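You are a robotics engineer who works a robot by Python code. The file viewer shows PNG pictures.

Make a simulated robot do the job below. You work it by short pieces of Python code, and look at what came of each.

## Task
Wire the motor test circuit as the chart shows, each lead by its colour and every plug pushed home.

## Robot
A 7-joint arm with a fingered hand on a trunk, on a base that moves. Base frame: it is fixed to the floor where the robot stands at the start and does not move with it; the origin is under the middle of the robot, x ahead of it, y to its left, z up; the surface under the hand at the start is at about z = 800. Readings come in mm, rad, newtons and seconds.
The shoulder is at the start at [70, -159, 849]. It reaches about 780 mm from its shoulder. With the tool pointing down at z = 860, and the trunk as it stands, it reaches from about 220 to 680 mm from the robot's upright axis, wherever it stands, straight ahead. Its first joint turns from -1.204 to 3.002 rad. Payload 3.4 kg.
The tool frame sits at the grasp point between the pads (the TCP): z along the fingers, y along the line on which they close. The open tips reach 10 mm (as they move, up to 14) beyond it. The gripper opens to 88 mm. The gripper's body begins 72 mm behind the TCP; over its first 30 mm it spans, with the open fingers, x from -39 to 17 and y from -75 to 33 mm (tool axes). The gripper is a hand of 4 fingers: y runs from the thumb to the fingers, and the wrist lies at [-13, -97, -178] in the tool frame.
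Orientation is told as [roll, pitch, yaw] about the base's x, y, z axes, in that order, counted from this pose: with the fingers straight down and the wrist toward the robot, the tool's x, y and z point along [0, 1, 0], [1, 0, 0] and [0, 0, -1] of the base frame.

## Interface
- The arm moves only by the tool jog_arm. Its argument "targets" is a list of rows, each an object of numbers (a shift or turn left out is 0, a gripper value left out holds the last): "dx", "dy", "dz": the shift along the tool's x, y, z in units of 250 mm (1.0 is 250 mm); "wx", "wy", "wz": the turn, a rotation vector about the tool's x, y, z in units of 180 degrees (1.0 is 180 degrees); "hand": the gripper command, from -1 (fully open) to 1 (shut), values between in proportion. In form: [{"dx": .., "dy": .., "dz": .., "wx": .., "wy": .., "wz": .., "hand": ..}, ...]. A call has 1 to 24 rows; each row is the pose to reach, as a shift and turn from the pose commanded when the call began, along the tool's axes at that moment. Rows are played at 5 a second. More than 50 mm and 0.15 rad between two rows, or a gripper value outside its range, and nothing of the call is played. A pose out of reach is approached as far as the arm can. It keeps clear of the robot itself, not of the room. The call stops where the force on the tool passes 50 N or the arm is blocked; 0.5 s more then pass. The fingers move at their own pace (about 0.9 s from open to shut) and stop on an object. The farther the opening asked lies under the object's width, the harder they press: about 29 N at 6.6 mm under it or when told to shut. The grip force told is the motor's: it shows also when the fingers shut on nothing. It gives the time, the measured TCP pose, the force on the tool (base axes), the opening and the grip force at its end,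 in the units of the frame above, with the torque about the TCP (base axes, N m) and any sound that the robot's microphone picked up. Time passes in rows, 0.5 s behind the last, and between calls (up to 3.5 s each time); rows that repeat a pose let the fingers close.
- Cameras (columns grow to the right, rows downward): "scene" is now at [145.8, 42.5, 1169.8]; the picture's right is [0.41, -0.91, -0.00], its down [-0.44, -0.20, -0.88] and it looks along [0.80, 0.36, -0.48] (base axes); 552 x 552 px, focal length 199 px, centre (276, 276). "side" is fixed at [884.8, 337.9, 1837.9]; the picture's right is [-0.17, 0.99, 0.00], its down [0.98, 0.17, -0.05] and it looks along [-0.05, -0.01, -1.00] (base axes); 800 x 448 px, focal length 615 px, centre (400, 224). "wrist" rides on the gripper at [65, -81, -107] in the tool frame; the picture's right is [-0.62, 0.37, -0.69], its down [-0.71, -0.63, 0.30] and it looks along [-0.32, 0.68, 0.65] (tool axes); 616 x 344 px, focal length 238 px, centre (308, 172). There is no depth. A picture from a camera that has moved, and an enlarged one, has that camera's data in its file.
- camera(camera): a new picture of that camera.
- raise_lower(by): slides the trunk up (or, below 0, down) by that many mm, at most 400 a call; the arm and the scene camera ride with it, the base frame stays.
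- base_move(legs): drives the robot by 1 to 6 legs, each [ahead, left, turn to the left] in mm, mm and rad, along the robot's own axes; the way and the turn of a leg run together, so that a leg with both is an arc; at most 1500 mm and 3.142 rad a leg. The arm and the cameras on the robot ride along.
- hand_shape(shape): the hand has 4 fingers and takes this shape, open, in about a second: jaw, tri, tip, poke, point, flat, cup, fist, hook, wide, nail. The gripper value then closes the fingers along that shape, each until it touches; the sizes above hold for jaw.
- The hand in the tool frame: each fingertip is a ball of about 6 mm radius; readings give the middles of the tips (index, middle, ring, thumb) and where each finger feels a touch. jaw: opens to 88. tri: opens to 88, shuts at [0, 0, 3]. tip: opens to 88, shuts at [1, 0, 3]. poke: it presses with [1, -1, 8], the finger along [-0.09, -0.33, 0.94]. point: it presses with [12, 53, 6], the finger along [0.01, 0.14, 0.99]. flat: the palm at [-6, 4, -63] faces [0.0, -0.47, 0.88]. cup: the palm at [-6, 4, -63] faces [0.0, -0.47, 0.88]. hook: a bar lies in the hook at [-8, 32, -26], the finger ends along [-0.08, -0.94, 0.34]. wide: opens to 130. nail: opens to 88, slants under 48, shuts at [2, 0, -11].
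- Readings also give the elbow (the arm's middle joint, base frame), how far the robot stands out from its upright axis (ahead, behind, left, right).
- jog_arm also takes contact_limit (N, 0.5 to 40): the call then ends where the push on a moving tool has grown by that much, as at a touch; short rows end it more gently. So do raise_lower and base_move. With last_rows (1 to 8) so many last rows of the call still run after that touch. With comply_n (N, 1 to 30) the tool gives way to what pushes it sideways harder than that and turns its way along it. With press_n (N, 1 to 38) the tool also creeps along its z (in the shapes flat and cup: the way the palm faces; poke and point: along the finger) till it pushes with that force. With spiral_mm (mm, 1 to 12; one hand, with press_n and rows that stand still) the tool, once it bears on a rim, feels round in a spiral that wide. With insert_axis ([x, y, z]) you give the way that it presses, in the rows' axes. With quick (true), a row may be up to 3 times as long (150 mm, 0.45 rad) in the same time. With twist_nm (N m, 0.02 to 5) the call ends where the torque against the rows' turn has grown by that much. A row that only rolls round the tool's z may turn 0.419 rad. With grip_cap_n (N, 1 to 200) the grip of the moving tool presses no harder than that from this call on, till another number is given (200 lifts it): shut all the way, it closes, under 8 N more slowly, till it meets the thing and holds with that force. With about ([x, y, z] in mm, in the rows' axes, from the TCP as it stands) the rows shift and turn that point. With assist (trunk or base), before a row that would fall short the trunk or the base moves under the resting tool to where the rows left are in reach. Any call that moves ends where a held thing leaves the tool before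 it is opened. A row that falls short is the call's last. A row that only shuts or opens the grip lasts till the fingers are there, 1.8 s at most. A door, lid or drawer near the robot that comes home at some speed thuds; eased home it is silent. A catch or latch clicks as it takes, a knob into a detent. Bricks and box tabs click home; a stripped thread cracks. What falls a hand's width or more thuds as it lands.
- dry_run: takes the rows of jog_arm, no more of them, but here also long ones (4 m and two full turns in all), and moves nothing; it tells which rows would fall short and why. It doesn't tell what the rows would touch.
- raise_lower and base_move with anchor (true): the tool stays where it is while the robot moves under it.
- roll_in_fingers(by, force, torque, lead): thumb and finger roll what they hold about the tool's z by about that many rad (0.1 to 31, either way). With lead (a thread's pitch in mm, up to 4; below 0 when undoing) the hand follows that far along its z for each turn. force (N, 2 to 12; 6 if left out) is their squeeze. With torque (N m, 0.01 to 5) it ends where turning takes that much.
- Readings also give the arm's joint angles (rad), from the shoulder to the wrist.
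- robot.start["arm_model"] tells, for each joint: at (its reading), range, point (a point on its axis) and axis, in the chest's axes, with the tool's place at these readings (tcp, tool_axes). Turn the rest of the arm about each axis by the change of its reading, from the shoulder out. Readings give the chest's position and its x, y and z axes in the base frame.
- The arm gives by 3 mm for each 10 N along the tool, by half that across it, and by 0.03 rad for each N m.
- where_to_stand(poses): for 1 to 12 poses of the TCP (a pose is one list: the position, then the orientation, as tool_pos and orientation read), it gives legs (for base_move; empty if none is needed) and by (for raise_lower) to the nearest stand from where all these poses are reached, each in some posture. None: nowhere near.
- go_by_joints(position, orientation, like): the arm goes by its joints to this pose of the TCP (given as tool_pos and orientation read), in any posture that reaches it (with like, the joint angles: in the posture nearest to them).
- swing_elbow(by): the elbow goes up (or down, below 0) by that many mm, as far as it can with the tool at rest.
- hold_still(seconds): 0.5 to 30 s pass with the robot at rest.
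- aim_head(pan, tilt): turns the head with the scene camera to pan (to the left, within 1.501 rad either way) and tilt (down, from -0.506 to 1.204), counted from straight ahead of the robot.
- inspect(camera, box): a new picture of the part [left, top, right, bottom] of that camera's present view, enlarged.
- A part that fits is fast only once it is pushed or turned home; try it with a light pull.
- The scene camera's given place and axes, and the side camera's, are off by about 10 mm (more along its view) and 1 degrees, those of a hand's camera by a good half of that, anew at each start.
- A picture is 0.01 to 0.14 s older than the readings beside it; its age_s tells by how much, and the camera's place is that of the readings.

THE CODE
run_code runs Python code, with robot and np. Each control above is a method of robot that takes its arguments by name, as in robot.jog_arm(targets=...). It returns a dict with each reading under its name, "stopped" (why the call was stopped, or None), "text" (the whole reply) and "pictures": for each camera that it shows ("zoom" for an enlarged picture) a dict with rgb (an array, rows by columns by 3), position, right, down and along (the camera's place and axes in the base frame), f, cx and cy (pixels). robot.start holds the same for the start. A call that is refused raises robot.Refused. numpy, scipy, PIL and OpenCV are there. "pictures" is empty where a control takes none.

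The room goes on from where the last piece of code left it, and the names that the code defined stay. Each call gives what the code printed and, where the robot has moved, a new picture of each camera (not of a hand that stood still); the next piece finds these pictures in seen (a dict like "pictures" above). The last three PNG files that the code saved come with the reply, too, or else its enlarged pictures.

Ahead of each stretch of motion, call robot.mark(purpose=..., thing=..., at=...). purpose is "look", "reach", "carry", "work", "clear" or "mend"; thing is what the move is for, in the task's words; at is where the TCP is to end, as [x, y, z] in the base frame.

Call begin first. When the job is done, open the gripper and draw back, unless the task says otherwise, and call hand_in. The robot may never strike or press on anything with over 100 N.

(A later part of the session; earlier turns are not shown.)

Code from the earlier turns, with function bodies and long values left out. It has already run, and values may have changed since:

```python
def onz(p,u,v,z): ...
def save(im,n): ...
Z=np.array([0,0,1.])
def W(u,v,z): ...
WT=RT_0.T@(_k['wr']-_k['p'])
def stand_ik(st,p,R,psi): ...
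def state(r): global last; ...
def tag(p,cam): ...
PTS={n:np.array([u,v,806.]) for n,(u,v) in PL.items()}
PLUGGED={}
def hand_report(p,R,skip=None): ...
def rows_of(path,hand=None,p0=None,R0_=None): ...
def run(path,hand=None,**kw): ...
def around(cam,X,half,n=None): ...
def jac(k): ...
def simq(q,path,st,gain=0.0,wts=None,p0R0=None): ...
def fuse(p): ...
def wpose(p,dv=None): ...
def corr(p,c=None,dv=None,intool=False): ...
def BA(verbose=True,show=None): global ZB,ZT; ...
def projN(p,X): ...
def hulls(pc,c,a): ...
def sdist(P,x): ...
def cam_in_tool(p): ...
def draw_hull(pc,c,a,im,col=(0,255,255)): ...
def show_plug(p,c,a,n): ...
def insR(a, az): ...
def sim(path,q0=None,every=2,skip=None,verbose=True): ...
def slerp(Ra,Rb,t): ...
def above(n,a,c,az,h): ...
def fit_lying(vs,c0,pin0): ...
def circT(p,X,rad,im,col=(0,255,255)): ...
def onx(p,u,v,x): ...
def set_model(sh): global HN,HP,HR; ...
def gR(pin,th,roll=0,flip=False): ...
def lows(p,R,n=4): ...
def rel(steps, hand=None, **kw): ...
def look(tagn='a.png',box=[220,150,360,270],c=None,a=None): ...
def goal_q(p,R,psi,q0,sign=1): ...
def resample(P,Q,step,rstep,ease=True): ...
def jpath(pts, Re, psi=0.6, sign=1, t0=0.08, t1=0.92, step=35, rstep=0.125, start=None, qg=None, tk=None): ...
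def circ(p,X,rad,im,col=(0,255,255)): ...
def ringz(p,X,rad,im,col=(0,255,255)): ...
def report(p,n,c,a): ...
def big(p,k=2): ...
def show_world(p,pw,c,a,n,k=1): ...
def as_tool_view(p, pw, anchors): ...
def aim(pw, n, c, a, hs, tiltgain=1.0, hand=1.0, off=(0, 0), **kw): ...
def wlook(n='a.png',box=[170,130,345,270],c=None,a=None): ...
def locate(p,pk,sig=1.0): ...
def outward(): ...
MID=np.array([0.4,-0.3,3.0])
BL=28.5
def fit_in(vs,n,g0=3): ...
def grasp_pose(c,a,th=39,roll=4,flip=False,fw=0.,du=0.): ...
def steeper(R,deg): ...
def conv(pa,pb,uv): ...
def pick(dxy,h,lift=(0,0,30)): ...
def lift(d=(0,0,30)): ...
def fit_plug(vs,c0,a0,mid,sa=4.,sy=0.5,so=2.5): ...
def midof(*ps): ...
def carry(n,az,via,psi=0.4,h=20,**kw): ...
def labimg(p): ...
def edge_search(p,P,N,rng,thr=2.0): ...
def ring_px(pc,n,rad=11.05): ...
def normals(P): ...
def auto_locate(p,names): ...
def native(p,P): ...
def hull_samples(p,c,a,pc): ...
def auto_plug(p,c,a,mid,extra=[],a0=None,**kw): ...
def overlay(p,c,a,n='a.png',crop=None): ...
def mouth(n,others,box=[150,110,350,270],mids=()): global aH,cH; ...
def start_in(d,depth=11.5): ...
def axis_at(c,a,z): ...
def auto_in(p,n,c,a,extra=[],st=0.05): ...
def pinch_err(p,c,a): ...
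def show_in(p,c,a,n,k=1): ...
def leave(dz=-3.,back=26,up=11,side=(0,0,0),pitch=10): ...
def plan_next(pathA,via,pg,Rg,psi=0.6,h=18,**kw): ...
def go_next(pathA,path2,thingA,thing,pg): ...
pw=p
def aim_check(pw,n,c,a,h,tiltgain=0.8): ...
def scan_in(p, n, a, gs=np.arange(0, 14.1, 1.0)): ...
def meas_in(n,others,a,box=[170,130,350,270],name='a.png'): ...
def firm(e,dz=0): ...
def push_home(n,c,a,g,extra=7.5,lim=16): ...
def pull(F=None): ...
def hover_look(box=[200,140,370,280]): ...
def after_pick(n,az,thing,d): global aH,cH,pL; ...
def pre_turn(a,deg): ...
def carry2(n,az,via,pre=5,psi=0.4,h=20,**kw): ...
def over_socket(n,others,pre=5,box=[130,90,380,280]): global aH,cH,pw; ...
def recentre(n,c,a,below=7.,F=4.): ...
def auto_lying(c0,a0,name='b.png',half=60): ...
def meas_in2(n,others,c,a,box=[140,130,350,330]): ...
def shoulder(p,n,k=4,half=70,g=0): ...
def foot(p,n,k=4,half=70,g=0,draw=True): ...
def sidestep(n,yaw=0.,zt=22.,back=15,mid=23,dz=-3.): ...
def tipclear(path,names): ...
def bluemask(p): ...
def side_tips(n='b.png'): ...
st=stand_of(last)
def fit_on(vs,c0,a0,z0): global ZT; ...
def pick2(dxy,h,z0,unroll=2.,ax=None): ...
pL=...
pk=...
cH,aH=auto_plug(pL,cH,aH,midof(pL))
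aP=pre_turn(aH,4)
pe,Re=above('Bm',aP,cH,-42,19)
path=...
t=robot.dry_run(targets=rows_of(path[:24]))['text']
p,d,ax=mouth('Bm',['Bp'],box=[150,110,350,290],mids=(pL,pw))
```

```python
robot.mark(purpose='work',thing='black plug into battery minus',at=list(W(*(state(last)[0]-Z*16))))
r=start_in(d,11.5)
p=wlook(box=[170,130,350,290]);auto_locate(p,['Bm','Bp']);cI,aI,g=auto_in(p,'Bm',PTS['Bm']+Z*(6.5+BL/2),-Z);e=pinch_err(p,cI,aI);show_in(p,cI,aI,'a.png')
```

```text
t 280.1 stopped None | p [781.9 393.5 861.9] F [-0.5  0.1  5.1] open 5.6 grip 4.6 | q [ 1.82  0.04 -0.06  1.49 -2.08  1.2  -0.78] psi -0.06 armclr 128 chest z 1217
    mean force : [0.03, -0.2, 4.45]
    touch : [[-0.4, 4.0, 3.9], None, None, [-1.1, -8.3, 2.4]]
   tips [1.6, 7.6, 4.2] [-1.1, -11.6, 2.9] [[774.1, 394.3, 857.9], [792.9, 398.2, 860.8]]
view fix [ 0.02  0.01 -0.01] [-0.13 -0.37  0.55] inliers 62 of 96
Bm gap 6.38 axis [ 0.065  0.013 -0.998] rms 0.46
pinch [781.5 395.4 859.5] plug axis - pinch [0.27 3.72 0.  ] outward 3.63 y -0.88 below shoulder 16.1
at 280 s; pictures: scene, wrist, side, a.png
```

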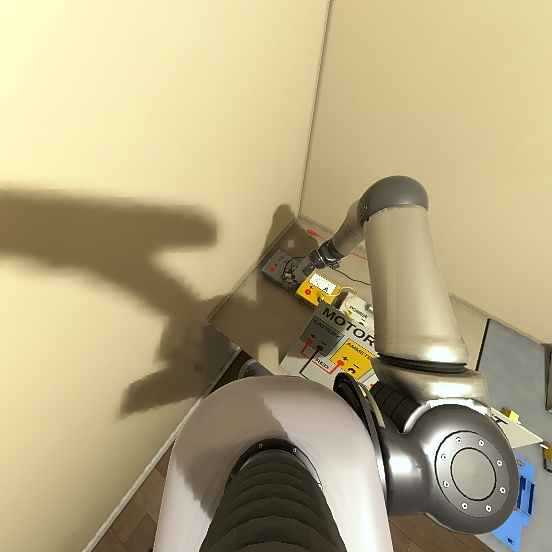

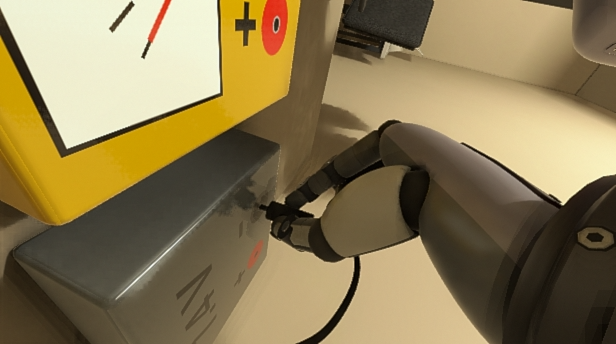

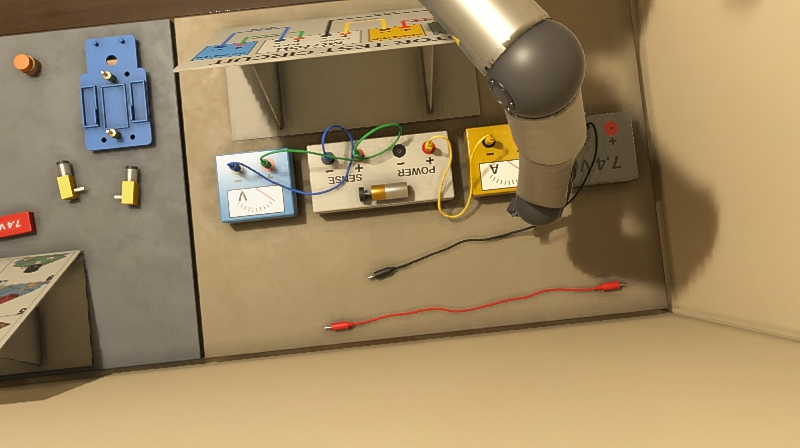

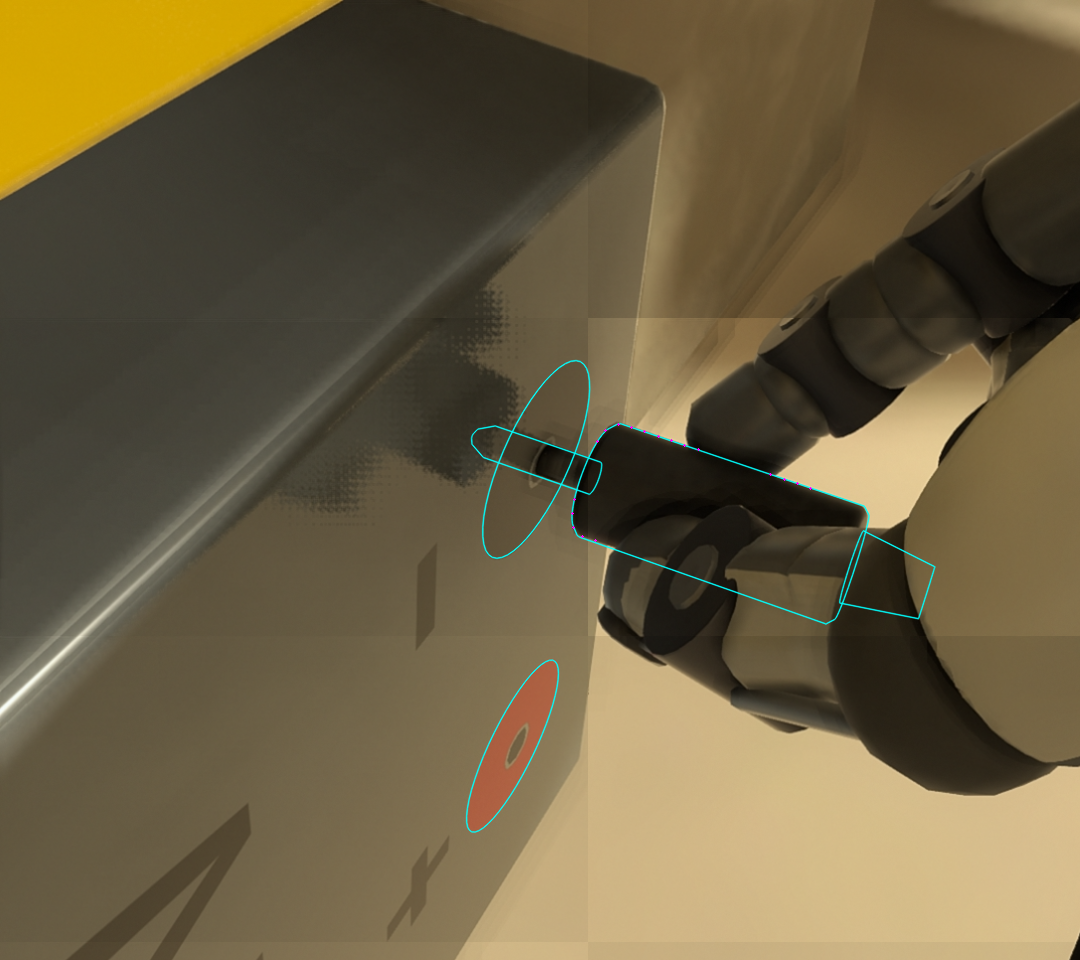

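```python
r=recentre('Bm',cI,aI,F=3.0)
p,cI,aI,g,e=meas_in2('Bm',['Bm','Bp'],cI,aI,box=[170,130,350,290])
```

```text
shift [ 0.8  2.5 10.1]
t 281.7 stopped None | p [781.5 397.3 869.7] F [ 1.5 -0.4 -0.1] open 12.4 grip 0.1 | q [ 1.84  0.03 -0.06  1.51 -2.08  1.2  -0.77] psi -0.06 armclr 131 chest z 1217
   tips [0.3, 13.5, 3.8] [0.5, -14.9, 2.3] [[767.8, 397.7, 866.9], [796.0, 401.1, 867.8]]
view fix [ 0.05  0.   -0.01] [-0.1  -0.47  0.75] inliers 73 of 96
Bm gap 6.17 axis [ 0.05  -0.033 -0.998] rms 0.39
pinch [782.3 398.5 868. ] plug axis - pinch [-0.69  1.82  0.  ] outward 1.91 y 0.38 below shoulder 7.4
at 282 s; pictures: scene, wrist, side, a.png
```

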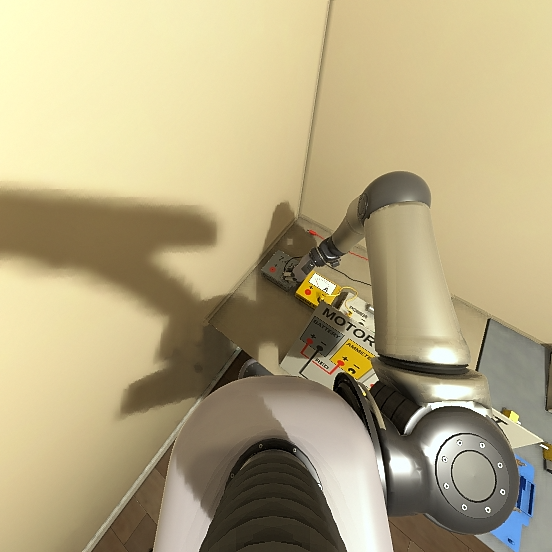

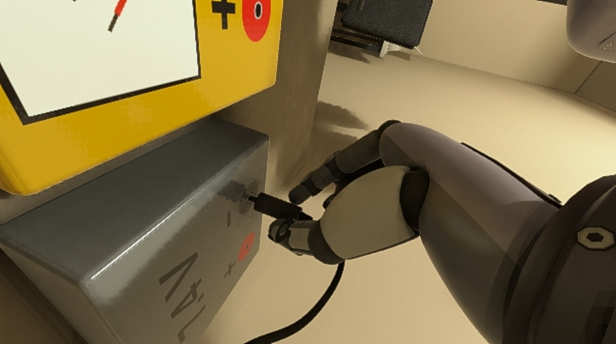

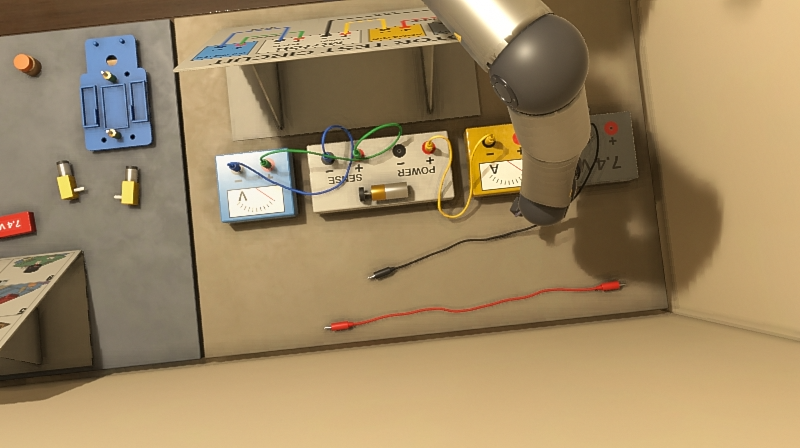

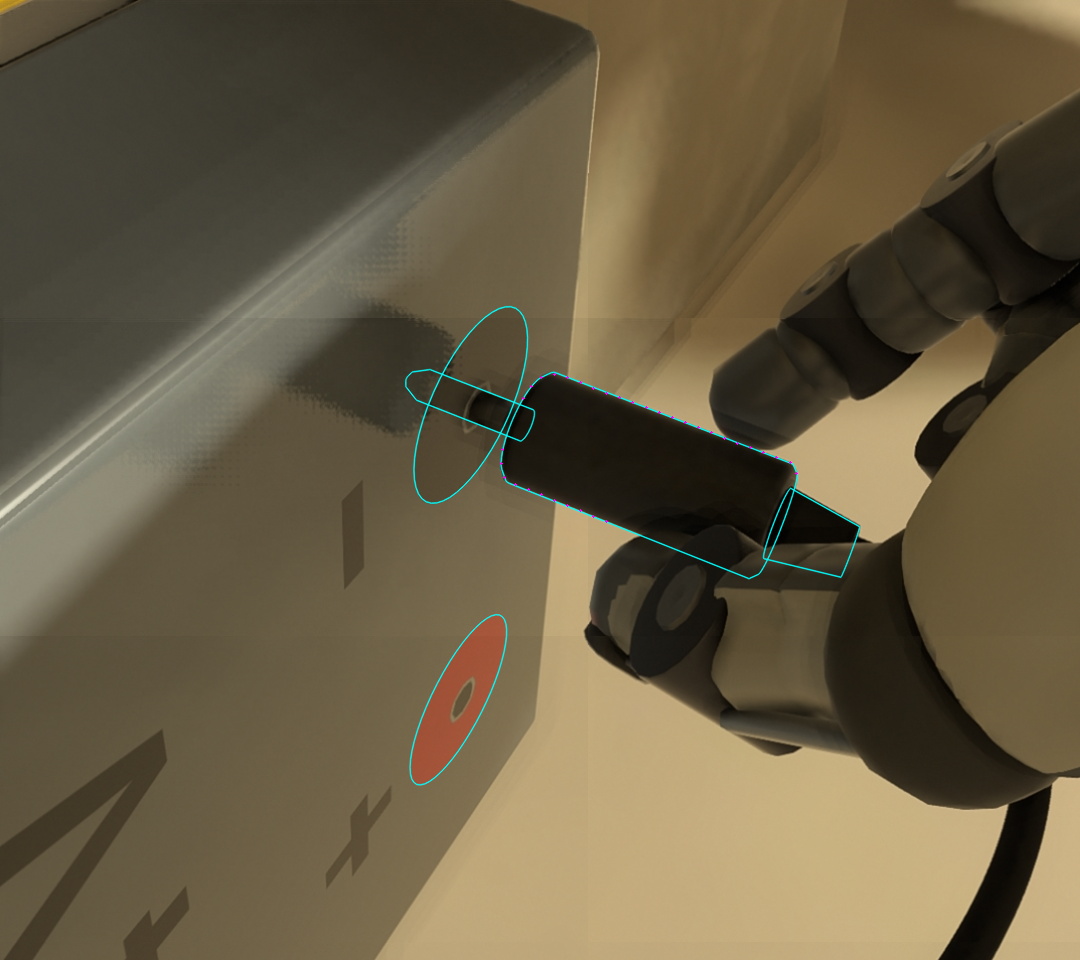

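```python
r=firm(np.array([0.3,1.6,0]),0.3)
p,cI,aI,g,e=meas_in2('Bm',['Bm','Bp'],cI,aI,box=[170,130,350,290])
```

```text
t 283.5 stopped None | p [781.2 397.6 868.9] F [-1.2 -0.4 -0.1] open 5.3 grip 12.2 | q [ 1.84  0.03 -0.06  1.5  -2.08  1.21 -0.76] psi -0.06 armclr 131 chest z 1216
    mean force : [-1.82, -0.21, 1.39]
    touch : [[3.3, 5.5, 3.6], None, None, [0.9, -7.0, 1.9]]
   tips [3.1, 8.8, 3.7] [0.7, -11.2, 1.8] [[772.4, 396.9, 864.1], [792.1, 400.3, 867.2]]
view fix [ 0.05 -0.   -0.02] [ 0.41 -0.22  0.71] inliers 70 of 96
Bm gap 5.91 axis [ 0.074 -0.008 -0.997] rms 0.43
pinch [781.8 400.1 868.2] plug axis - pinch [-0.92 -0.45  0.  ] outward -0.30 y 0.98 below shoulder 6.8
at 284 s; pictures: scene, wrist, side, a.png
```

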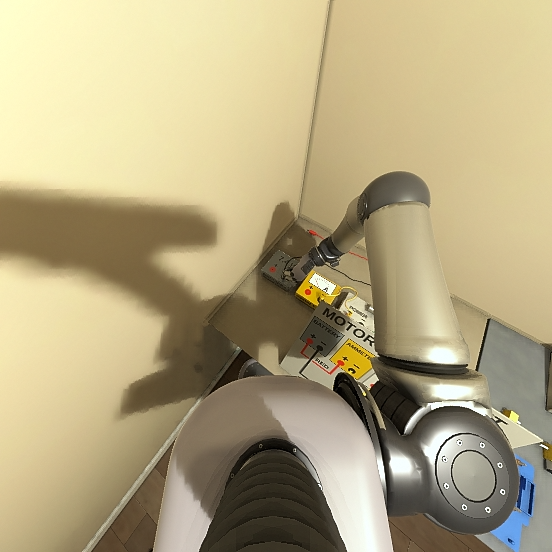

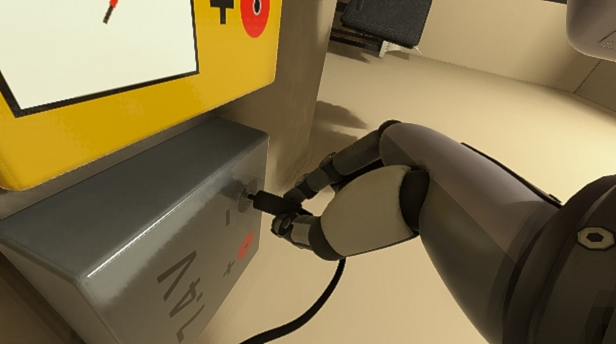

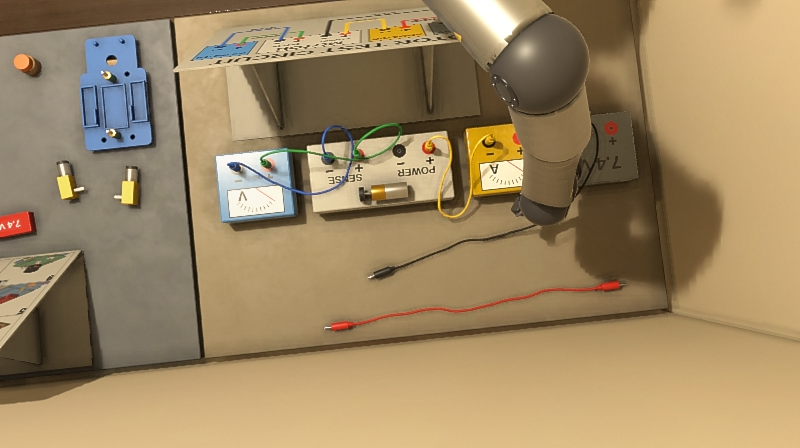

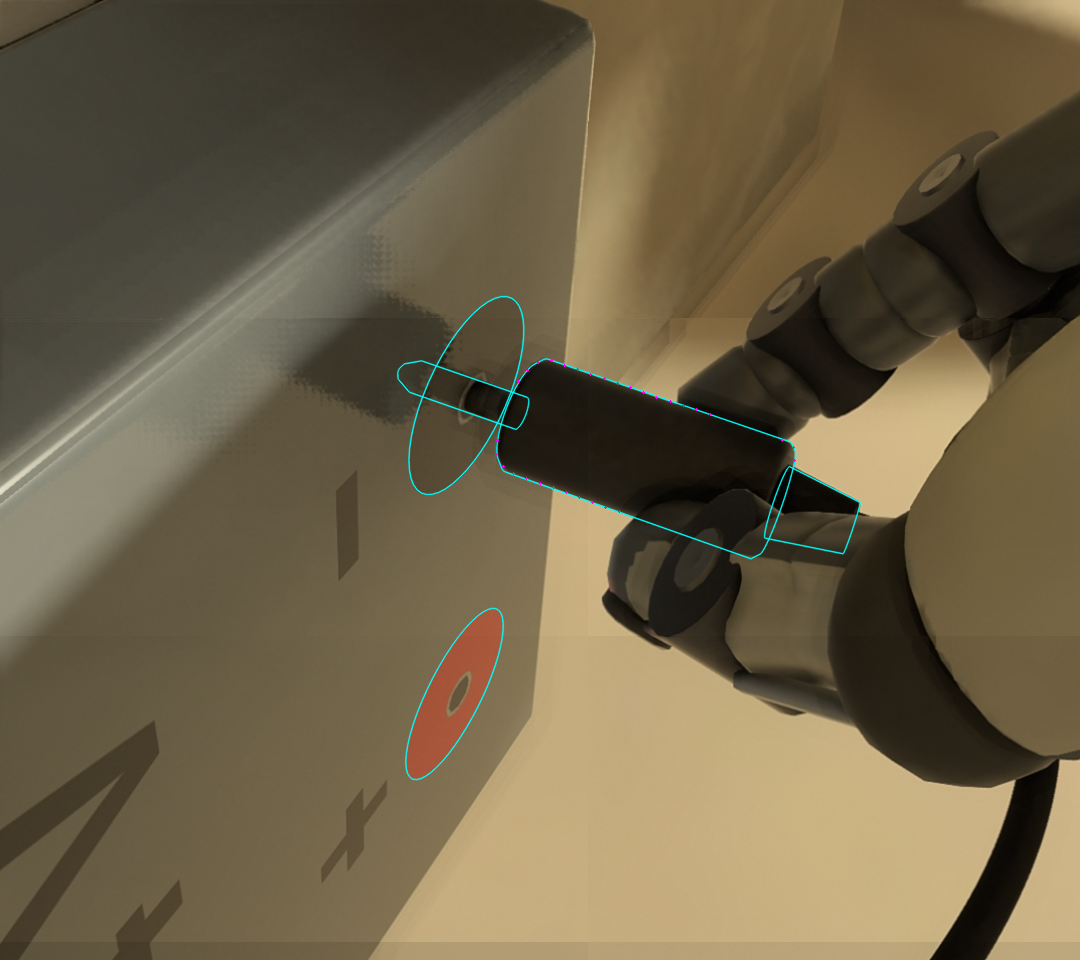

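```python
D=g+7.5;zs_=np.r_[np.arange(1,D,1.6),D,D,D]
r=rel([(0.3,0,-z) for z in zs_],hand=1,contact_limit=16)
p=wlook(box=[170,130,350,290]);auto_locate(p,['Bm','Bp']);s0=shoulder(p,'Bm');save(np.hstack([foot(p,'Bm'),s0]),'a.png')
```

```text
t 286.0 stopped None | p [782.1 396.8 860.3] F [0.4 1.2 9.1] open 6.6 grip 11.5 | q [ 1.81  0.03 -0.06  1.47 -2.08  1.21 -0.77] psi -0.06 armclr 128 chest z 1217
    mean force : [-0.29, 1.15, 9.28]
    touch : [[1.5, 6.9, 2.6], None, None, [-0.9, -5.0, 1.9]]
    heard : snap
   tips [0.5, 9.3, 3.3] [-0.3, -10.7, 1.8] [[772.6, 397.4, 857.7], [792.4, 400.1, 859.3]]
view fix [ 0.04 -0.   -0.01] [0.77 0.34 1.  ] inliers 62 of 96
at 286 s; pictures: scene, wrist, side, a.png
```

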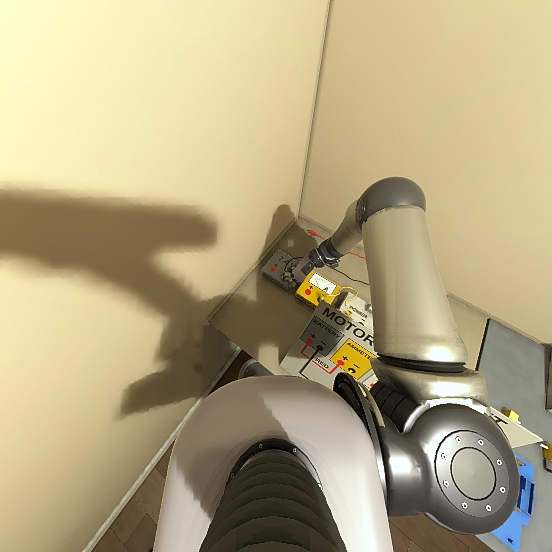

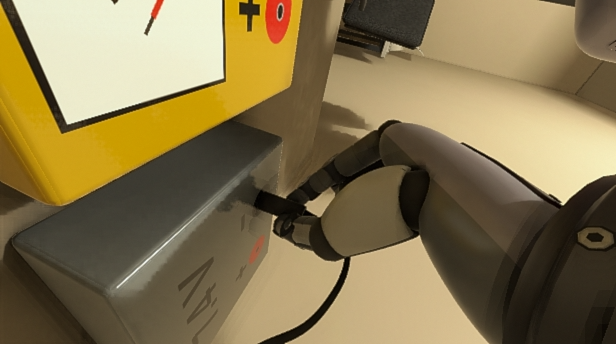

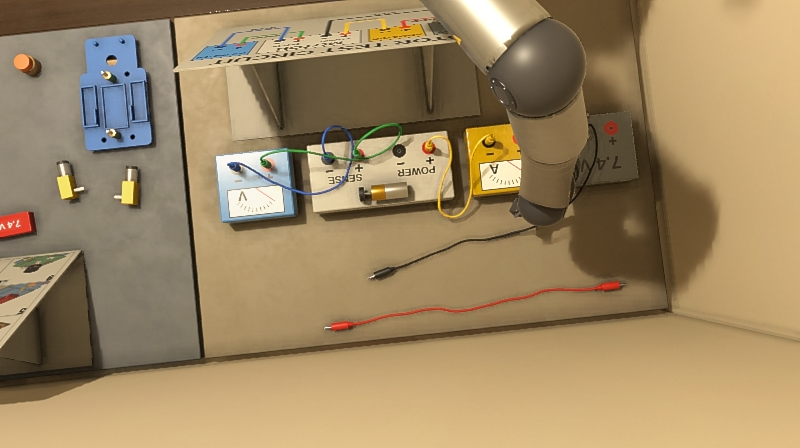

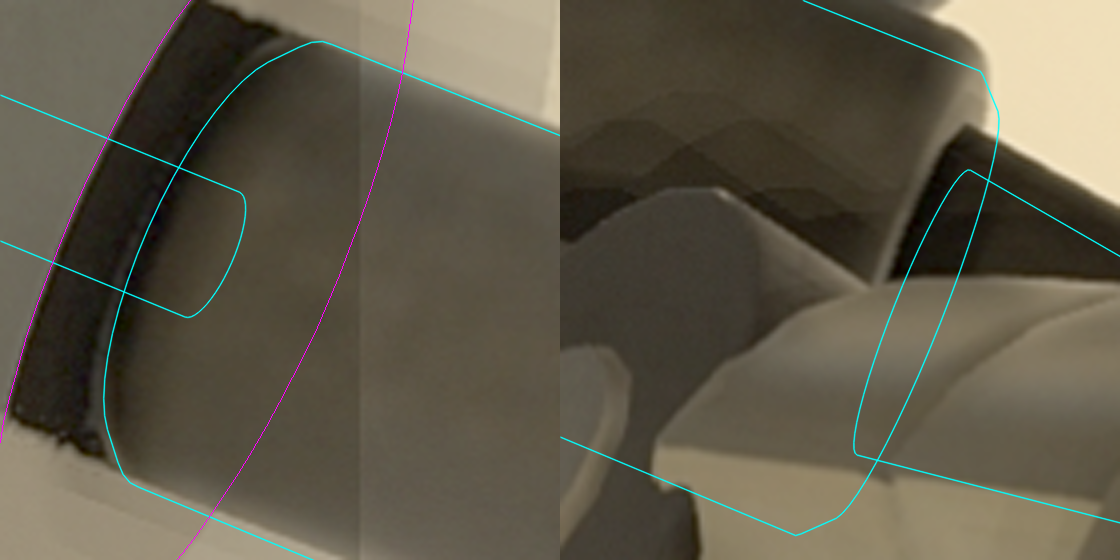

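```python
robot.mark(purpose='work',thing='light pull on the black plug in battery minus',at=list(W(*(state(last)[0]+Z*5))))
r=rel([(0.2,0.3,3.5),(0.3,0.4,7),(0.3,0.4,9.3),(0.3,0.4,9.6),(0.3,0.4,9.6)],hand=1);PLUGGED['Bm']='k'
p=wlook(box=[170,130,350,290]);auto_locate(p,['Bm','Bp']);s1=shoulder(p,'Bm');save(np.hstack([s0,s1]),'a.png')
b=tag(robot.camera(camera='side')['pictures']['side'],'side');c0=onz(corr(b),384,273,806.3);a0=onz(corr(b),368,279,806.3)-c0;a0/=np.linalg.norm(a0);print(c0,a0)
zs=around('side',c0,60,'b.png')
```

```text
t 287.1 stopped None | p [783.5 399.5 864.7] F [-1.1  1.9  0.1] open 6.5 grip 11.5 | q [ 1.82  0.03 -0.06  1.48 -2.08  1.21 -0.76] psi -0.06 armclr 130 chest z 1216
    touch : [[2.1, 6.2, 2.8], None, None, [2.4, -6.2, 2.3]]
   tips [0.5, 9.3, 3.3] [2.8, -10.7, 2.7] [[774.0, 400.1, 862.1], [794.0, 401.4, 860.8]]
view fix [ 0.04  0.   -0.01] [ 0.04 -0.46  0.23] inliers 67 of 96
[977.10375899  56.17493771 806.3       ] [ 0.24579457 -0.96932194  0.        ]
at 287 s; pictures: scene, wrist, side, a.png, b.png
```

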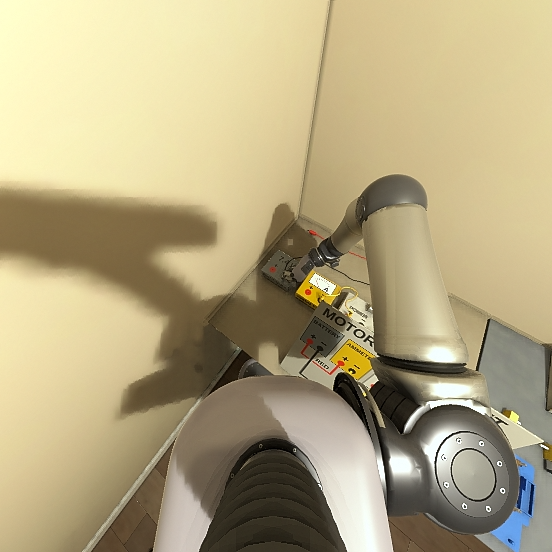

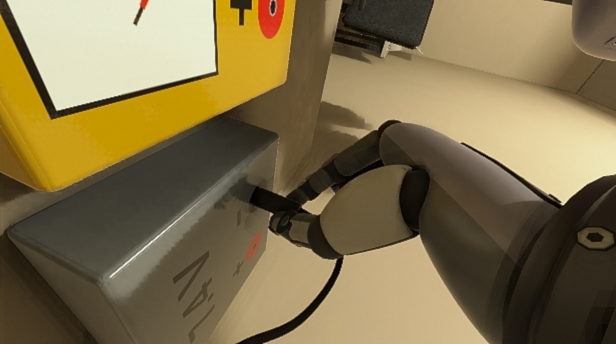

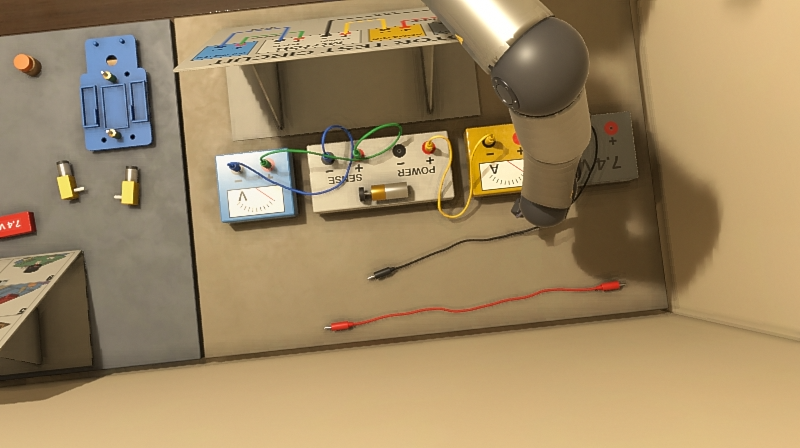

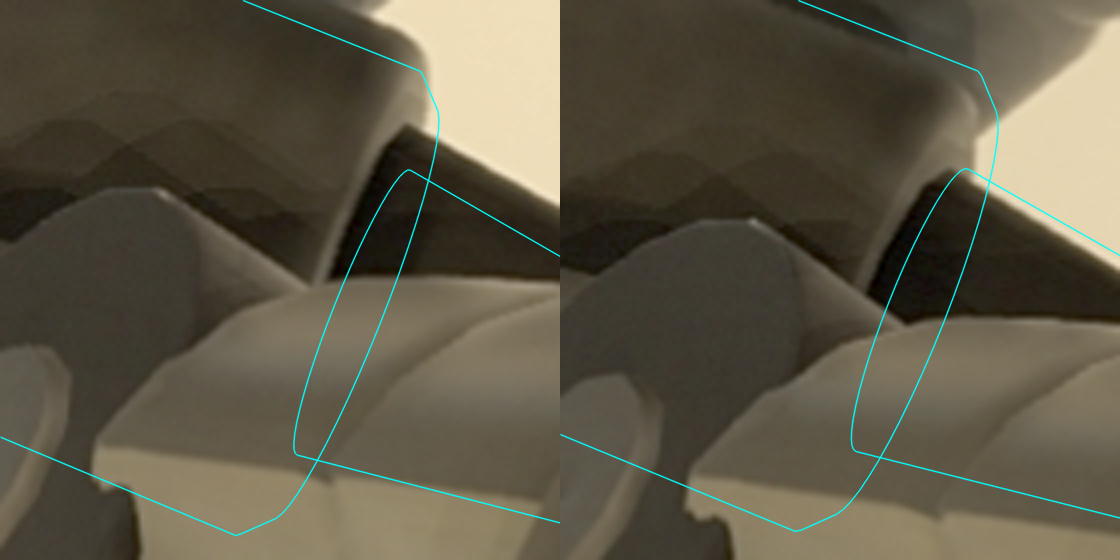

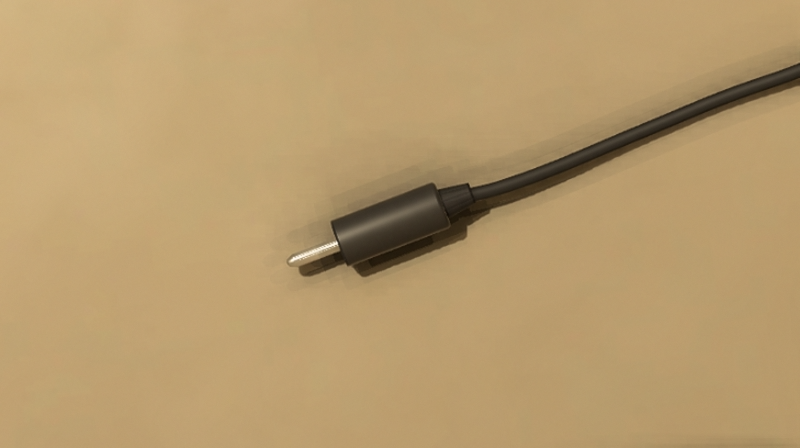

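```python
c0=onz(corr(zs),391,224,806.3);a0=onz(corr(zs),287,263,806.3)-c0;a0/=np.linalg.norm(a0)
cB,aB=auto_lying(c0,a0)
pg,Rg=grasp_pose(cB,aB,40,2.5,True);print(pg,hand_report(pg,Rg),pg+Rg@WT)
for psi in(0,0.3,0.6): print(psi,[(q.round(2).tolist(),round(c)) for q,c in stand_ik(st,pg,Rg,psi) if q[5]>0])
pathA,p1,R1=leave(dz=-2.5,up=14)
for psi in(0.3,0.6):
    path2=plan_next(pathA,[np.array([815,345,925.]),np.array([905,270,965.]),np.array([945,150,950.]),np.array([968,72,885.])],pg,Rg,psi=psi,t0=0.06,t1=0.9,rstep=0.148)
    sim(pathA+path2,every=3,verbose=psi==0.6)
```

```text
lying [976.8  54.2 806.4] [ 0.261 -0.965  0.   ] rms 0.57 [ 0. -0. -0.]
[975.87737905  56.22771555 808.4462697 ] (np.float64(22.11120728619835), 'cam', np.float64(5.910441924158931), 'DIP') [1031.56647651  199.72806839  940.67841601]
0 [([1.33, 0.37, 0.09, 0.57, 2.59, 1.51, 0.49], 18)]
0.3 [([1.31, 0.45, 0.38, 0.57, 2.3, 1.57, 0.55], 18)]
0.6 [([1.26, 0.52, 0.69, 0.57, 2.01, 1.63, 0.59], 18)]
n 47 min arm -52 env 9 low 5 lim 0.00 | max err 274.2 dq 0.39 end [0.78 0.61 2.38 0.72 0.57 2.01 0.51] psi 2.07 arm -6 env 22 cam low 23 DIP
0 [783. 399. 862.] [ 1.81  0.03 -0.06  1.47 -2.08  1.21 -0.76] psi -0.06 arm 129 env 131 thIP low 5 mid2 lim 0.43 err 0.0 dq 0.00
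3 [786. 385. 870.] [ 1.87 -0.01 -0.1   1.52 -2.1   1.2  -0.69] psi -0.12 arm 133 env 144 thIP low 17 DIP lim 0.39 err 0.1 dq 0.05
6 [806. 354. 914.] [ 2.02  0.04 -0.18  1.64 -2.12  1.25 -0.63] psi -0.16 arm 136 env 138 palm2 low 53 DIP lim 0.44 err 0.1 dq 0.07
9 [831. 332. 937.] [ 2.05  0.27 -0.2   1.75 -1.95  1.3  -0.65] psi -0.06 arm 136 env 137 palm2 low 85 DIP lim 0.67 err 0.1 dq 0.08
12 [859. 313. 951.] [ 2.03  0.49 -0.18  1.81 -1.78  1.38 -0.63] psi 0.05 arm 138 env 145 cam low 56 cam lim 0.63 err 0.1 dq 0.07
15 [882. 295. 960.] [ 1.97  0.69 -0.12  1.86 -1.59  1.46 -0.61] psi 0.17 arm 129 env 110 cam low 30 cam lim 0.55 err 0.1 dq 0.06
18 [900. 277. 965.] [ 1.85  0.86  0.03  1.92 -1.4   1.57 -0.59] psi 0.33 arm 100 env 79 cam low 16 cam lim 0.44 err 0.1 dq 0.07
21 [912. 257. 965.] [ 1.64  0.95  0.26  1.97 -1.18  1.74 -0.56] psi 0.52 arm 68 env 61 camcable low 28 wrist lim 0.26 err 0.1 dq 0.08
24 [921. 235. 963.] [ 1.42  0.95  0.52  1.99 -0.92  1.97 -0.47] psi 0.77 arm 21 env 25 wrist low 12 wrist2 lim 0.04 err 0.1 dq 0.09
27 [928. 210. 961.] [ 1.14  0.98  0.93  1.99 -0.73  2.01 -0.38] psi 1.16 arm 5 env 11 wrist low 25 wrist2 lim 0.00 err 44.1 dq 0.17
30 [935. 184. 957.] [ 0.76  0.96  1.5   1.96 -0.62  2.01 -0.35] psi 1.59 arm 20 env 50 wrist low 31 wrist2 lim 0.00 err 86.2 dq 0.20
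33 [942. 159. 952.] [ 0.35  0.77  2.19  1.88 -0.72  2.01 -0.43] psi 2.07 arm -37 env 90 wrist low 45 wrist2 lim 0.00 err 95.0 dq 0.25
36 [949. 135. 945.] [ 0.2   0.42  2.57  1.75 -0.93  2.01 -0.53] psi 2.55 arm -50 env 129 wrist low 83 ring lim 0.00 err 134.1 dq 0.07
39 [957. 108. 927.] [ 0.32  0.35  2.57  1.61 -0.71  2.01 -0.31] psi 2.58 arm -44 env 95 cam low 73 ring lim 0.00 err 248.8 dq 0.11
42 [965.  80. 898.] [0.59 0.58 2.57 1.27 0.14 2.01 0.3 ] psi 2.29 arm -37 env 48 cam low 69 ring lim 0.00 err 185.8 dq 0.37
45 [975.  58. 838.] [0.76 0.63 2.4  0.8  0.58 2.01 0.52] psi 2.08 arm -7 env 23 cam low 35 DIP lim 0.00 err 49.7 dq 0.13
46 [976.  56. 826.] [0.78 0.61 2.36 0.72 0.59 2.01 0.52] psi 2.05 arm -5 env 22 cam low 23 DIP lim 0.00 err 26.9 dq 0.08
n 47 min arm -52 env 8 low 5 lim 0.00 | max err 263.8 dq 0.37 end [0.78 0.61 2.36 0.72 0.59 2.01 0.52] psi 2.05 arm -5 env 22 cam low 23 DIP
at 287 s; pictures: b.png
```

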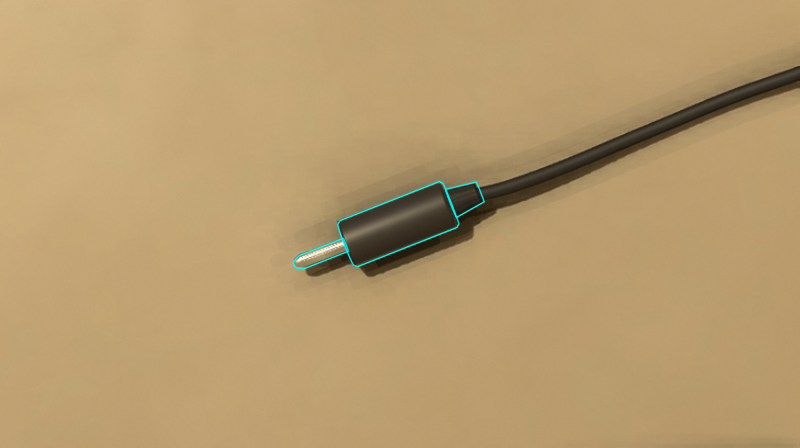

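```python
cK,aK=cB.copy(),aB.copy()
cB,aB=auto_lying(PTS['r2'],[0,1,0])
pg,Rg=grasp_pose(cB,aB,42,2,False);print(pg,hand_report(pg,Rg),lows(pg,Rg))
pathA,p1,R1=leave(dz=-2.5,up=16)
for psi in(0.4,0.7):
    path2=plan_next(pathA,[np.array([812,366,922.]),np.array([920,392,930.]),np.array([1018,418,880.])],pg,Rg,psi=psi,t0=0.1,t1=0.88,rstep=0.148)
    sim(pathA+path2,every=3,verbose=psi==0.7)
for az in(190,200,206,212,220):
    for th in(42,33):
        a_=np.array([np.cos(np.radians(th)),0,np.sin(np.radians(th))]);c_=MID+3*np.array([-a_[2],0,a_[0]]);pe,Re=above('Bp',a_,c_,az,-13)
        print(az,th,'env %d %s'%hand_report(pe,Re)[:2],[(n,float(v)) for n,v in lows(pe,Re,2)],[(psi,round(q[1],2),round(c)) for psi in(0.3,0.45,0.6,0.8) for q,c in stand_ik(st,pe,Re,psi) if q[5]>0 and abs(q[4])<1.6])
```

```text
lying [1039.8  427.1  806.4] [-0.033  0.999  0.   ] rms 0.38 [-0.  0. -0.]
[1040.269102    424.85858536  808.36426369] (np.float64(9.073055228669546), 'PIP', np.float64(5.928521161645676), 'DIP') [('DIP', np.float64(5.9)), ('thIP', np.float64(11.6)), ('ring2', np.float64(11.6)), ('ring', np.float64(15.8))]
n 32 min arm 98 env 9 low 5 lim 0.36 | max err 0.1 dq 0.14 end [ 1.55  0.34  0.35  1.06 -0.48  0.32  0.89] psi 0.40 arm 98 env 9 PIP low 23 DIP
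0 [783. 399. 862.] [ 1.81  0.03 -0.06  1.47 -2.08  1.21 -0.76] psi -0.06 arm 129 env 131 thIP low 5 mid2 lim 0.43 err 0.0 dq 0.00
3 [786. 385. 870.] [ 1.87 -0.01 -0.11  1.52 -2.1   1.2  -0.69] psi -0.12 arm 133 env 144 thIP low 17 DIP lim 0.39 err 0.1 dq 0.05
6 [810. 366. 921.] [ 2.04 -0.   -0.18  1.62 -2.13  1.25 -0.58] psi -0.17 arm 133 env 137 wrist low 50 DIP lim 0.40 err 0.1 dq 0.06
9 [848. 372. 927.] [ 2.05  0.13 -0.16  1.67 -1.89  1.17 -0.48] psi -0.09 arm 131 env 135 wrist low 61 DIP lim 0.53 err 0.1 dq 0.08
12 [882. 382. 929.] [ 2.05  0.23 -0.11  1.7  -1.63  1.08 -0.34] psi 0.00 arm 136 env 132 DIP low 88 thIP lim 0.63 err 0.1 dq 0.09
15 [911. 390. 930.] [ 2.04  0.3  -0.05  1.73 -1.37  0.97 -0.2 ] psi 0.10 arm 140 env 118 DIP low 81 cam lim 0.70 err 0.1 dq 0.09
18 [936. 396. 928.] [ 2.03  0.35  0.03  1.74 -1.1   0.85 -0.05] psi 0.20 arm 140 env 110 DIP low 89 cam lim 0.75 err 0.1 dq 0.09
21 [961. 403. 920.] [ 1.99  0.38  0.12  1.69 -0.84  0.73  0.12] psi 0.30 arm 138 env 98 ring low 105 thIP lim 0.79 err 0.1 dq 0.08
24 [987. 409. 907.] [ 1.92  0.41  0.21  1.58 -0.6   0.59  0.29] psi 0.38 arm 135 env 67 ring low 102 thIP lim 0.81 err 0.1 dq 0.08
27 [1012.  416.  887.] [ 1.81  0.42  0.31  1.43 -0.39  0.45  0.48] psi 0.45 arm 123 env 39 PIP low 86 thIP lim 0.82 err 0.1 dq 0.07
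30 [1037.  424.  838.] [ 1.57  0.42  0.47  1.13 -0.36  0.31  0.63] psi 0.54 arm 100 env 11 PIP low 35 DIP lim 0.82 err 0.1 dq 0.14
31 [1040.  425.  826.] [ 1.51  0.41  0.51  1.06 -0.4   0.29  0.65] psi 0.57 arm 94 env 9 PIP low 23 DIP lim 0.81 err 0.0 dq 0.07
n 32 min arm 94 env 9 low 5 lim 0.36 | max err 0.1 dq 0.14 end [ 1.51  0.41  0.51  1.06 -0.4   0.29  0.65] psi 0.57 arm 94 env 9 PIP low 23 DIP
190 42 env 27 iMCP [('DIP', 13.6), ('thIP', 17.6)] [(0.45, np.float64(-0.39), 67), (0.6, np.float64(-0.29), 67), (0.8, np.float64(-0.16), 67)]
190 33 env 27 iMCP [('DIP', 12.4), ('thIP', 15.4)] [(0.6, np.float64(-0.35), 70), (0.8, np.float64(-0.22), 70)]
200 42 env 33 iMCP [('DIP', 13.6), ('thIP', 17.6)] [(0.45, np.float64(-0.34), 85), (0.6, np.float64(-0.23), 74), (0.8, np.float64(-0.1), 59)]
200 33 env 34 iMCP [('DIP', 12.4), ('thIP', 15.4)] [(0.45, np.float64(-0.39), 82), (0.6, np.float64(-0.28), 70), (0.8, np.float64(-0.15), 55)]
206 42 env 37 iMCP [('DIP', 13.6), ('thIP', 17.6)] [(0.45, np.float64(-0.3), 72), (0.6, np.float64(-0.19), 63), (0.8, np.float64(-0.05), 49)]
206 33 env 39 PIP [('DIP', 12.4), ('thIP', 15.4)] [(0.45, np.float64(-0.35), 69), (0.6, np.float64(-0.24), 57), (0.8, np.float64(-0.1), 42)]
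212 42 env 40 PIP [('DIP', 13.6), ('thIP', 17.6)] [(0.3, np.float64(-0.37), 67), (0.45, np.float64(-0.25), 59), (0.6, np.float64(-0.14), 50), (0.8, np.float64(-0.0), 39)]
212 33 env 41 PIP [('DIP', 12.4), ('thIP', 15.4)] [(0.45, np.float64(-0.3), 56), (0.6, np.float64(-0.19), 45), (0.8, np.float64(-0.04), 30)]
220 42 env 43 PIP [('DIP', 13.6), ('thIP', 15.6)] [(0.3, np.float64(-0.3), 51), (0.45, np.float64(-0.19), 43), (0.6, np.float64(-0.07), 35), (0.8, np.float64(0.07), 25)]
220 33 env 45 PIP [('DIP', 12.4), ('thIP', 14.6)] [(0.3, np.float64(-0.34), 45), (0.45, np.float64(-0.22), 36), (0.6, np.float64(-0.11), 28), (0.8, np.float64(0.04), 18)]
at 287 s; pictures: b.png
```

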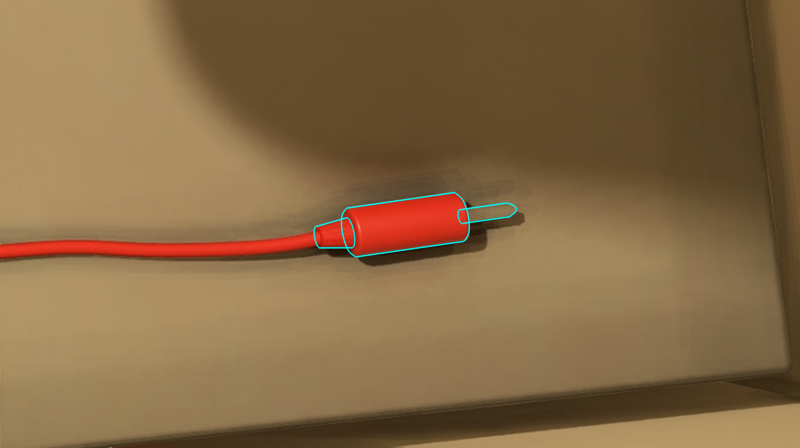

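```python
path2=plan_next(pathA,[np.array([812,366,922.]),np.array([920,392,930.]),np.array([1014,418,880.])],pg+np.array([-4,0,2]),Rg,psi=0.7,t0=0.1,t1=0.88,rstep=0.148);sim(pathA+path2,verbose=False)
robot.mark(purpose='clear',thing='black plug in battery minus',at=list(W(*pathA[-1][0])))
r=run(pathA,hand=0.58)
robot.mark(purpose='reach',thing='red lead, left plug',at=list(W(*pg)))
t=robot.dry_run(targets=rows_of(path2[::2]+[path2[-1]]))['text'];print(t[:60])
if 'every row is in reach' in t: r=run(path2,hand=0.58)
p=hover_look();side_tips();print(hand_report(*state(last)))
z=around('side',np.array([830,370,850.]),110,'c.png')
```

```text
n 32 min arm 97 env 13 low 5 lim 0.36 | max err 0.1 dq 0.14 end [ 1.53  0.42  0.5   1.1  -0.36  0.31  0.62] psi 0.57 arm 97 env 13 PIP low 25 DIP
t 288.7 stopped None | p [789.4 371.6 881.8] F [ 0.1 -0.9 -0.5] open 16.5 grip 0.1 | q [ 1.94 -0.04 -0.15  1.58 -2.13  1.2  -0.64] psi -0.17 armclr 139 chest z 1216
would fall short: row 13 (row 13: the arm is stretched; shor
pinch - plug [-250.3  -53.6   72.7] tips [-250.3  -53.6   72.3]
(np.float64(149.06066249459087), 'palm2', np.float64(28.168858945767347), 'DIP')
at 289 s; pictures: scene, wrist, side, a.png, b.png, c.png
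```

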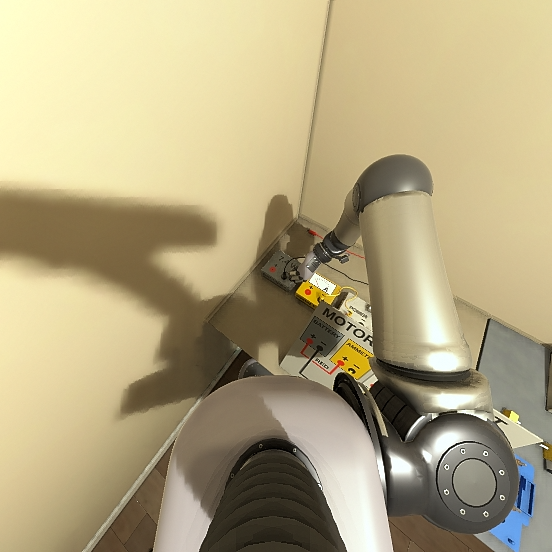

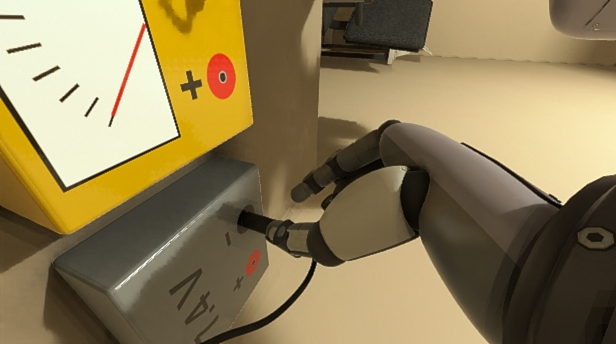

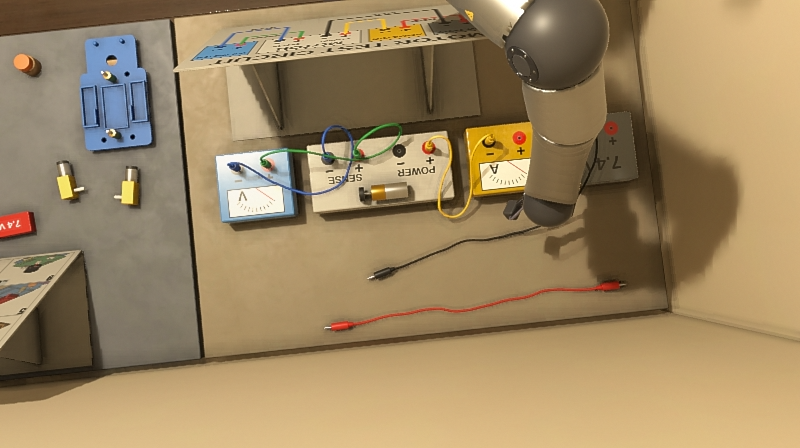

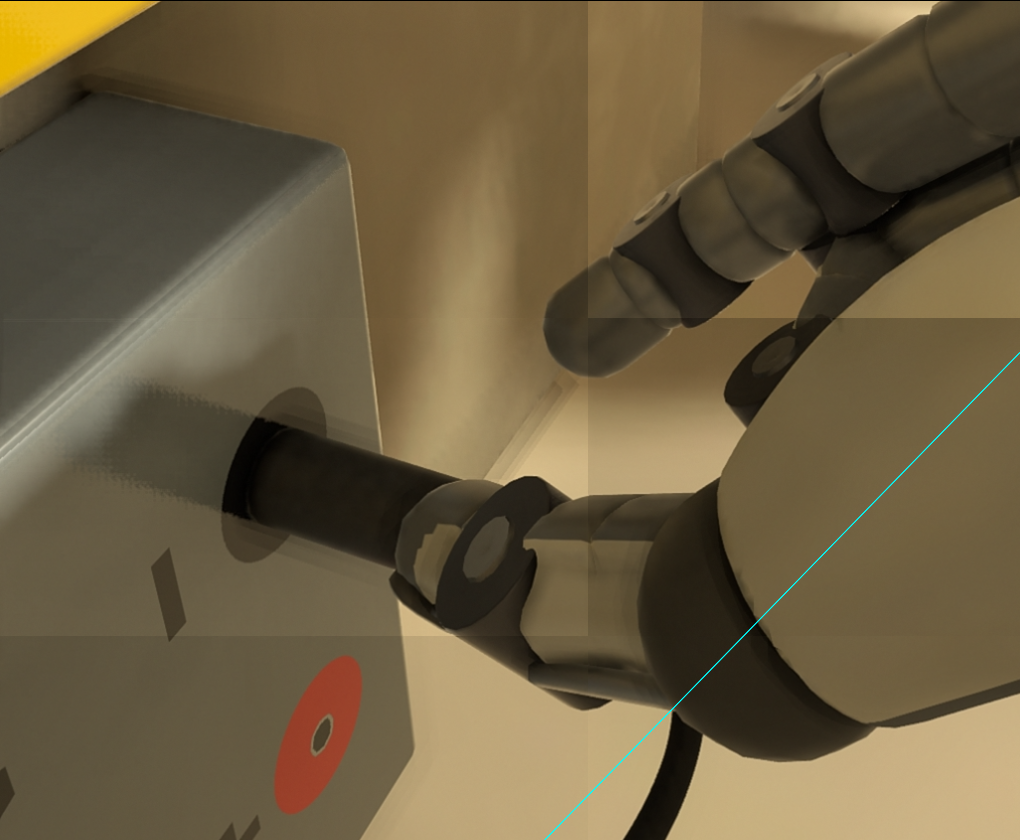

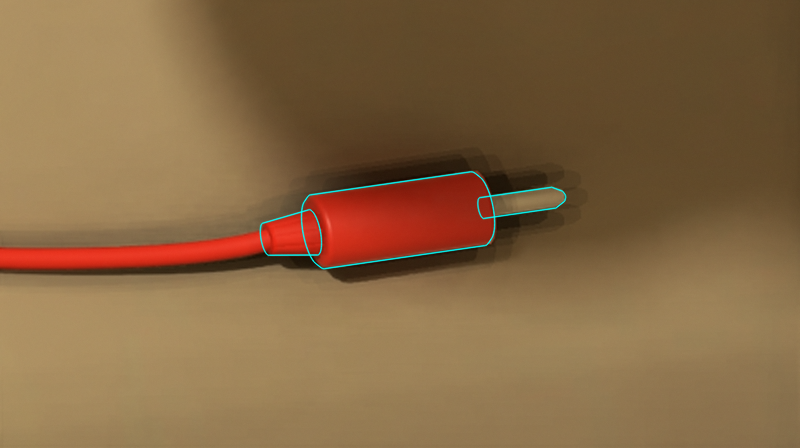

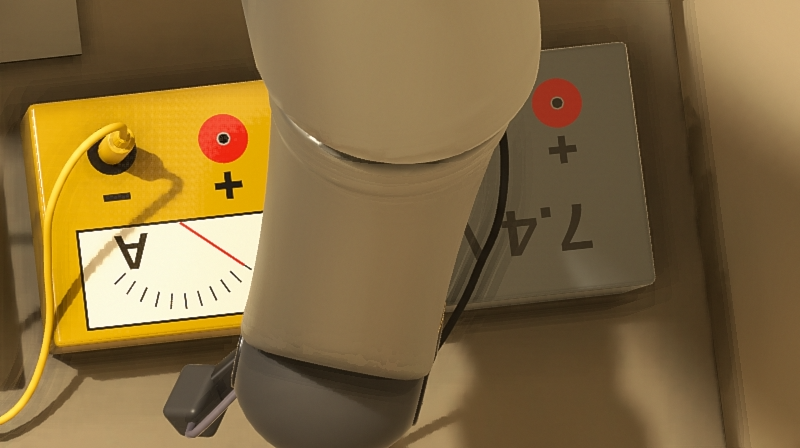

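```python
print(t)
rw=rows_of(path2[::2]+[path2[-1]]);print([np.round([x['wx'],x['wy'],x['wz']],2).tolist() for x in rw[-5:]])
def unwrap(rw):
    out=[dict(rw[0])]
    for x in rw[1:]:
        x=dict(x);w=np.array([x['wx'],x['wy'],x['wz']]);w0=np.array([out[-1][k] for k in('wx','wy','wz')]);n=np.linalg.norm(w)
        w2=w*(n-2)/max(n,1e-9)
        if np.linalg.norm(w2-w0)<np.linalg.norm(w-w0): x['wx'],x['wy'],x['wz']=map(float,w2)
        out.append(x)
    return out
print(robot.dry_run(targets=unwrap(rw))['text'][:400])
```

```text
would fall short: row 13 (row 13: the arm is stretched; short by 23.0 mm and 4.416 rad; another posture of the arm reaches the last pose; with assist the robot looks for a place from which the rows are in reach)
fingertips at the last pose, as now bent (base frame): [[896.0, 696.0, 826.0], [890.0, 657.0, 855.0], [891.0, 642.0, 850.0], [866.0, 685.0, 828.0]]
[[0.07, -0.03, 0.87], [0.03, -0.03, 0.96], [0.03, 0.03, -0.96], [0.03, 0.03, -0.96], [0.03, 0.03, -0.96]]
every row is in reach
fingertips at the last pose, as now bent (base frame): [[896.0, 696.0, 826.0], [890.0, 657.0, 855.0], [891.0, 642.0, 850.0], [866.0, 685.0, 828.0]]
at 289 s; pictures: scene, wrist, side
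```

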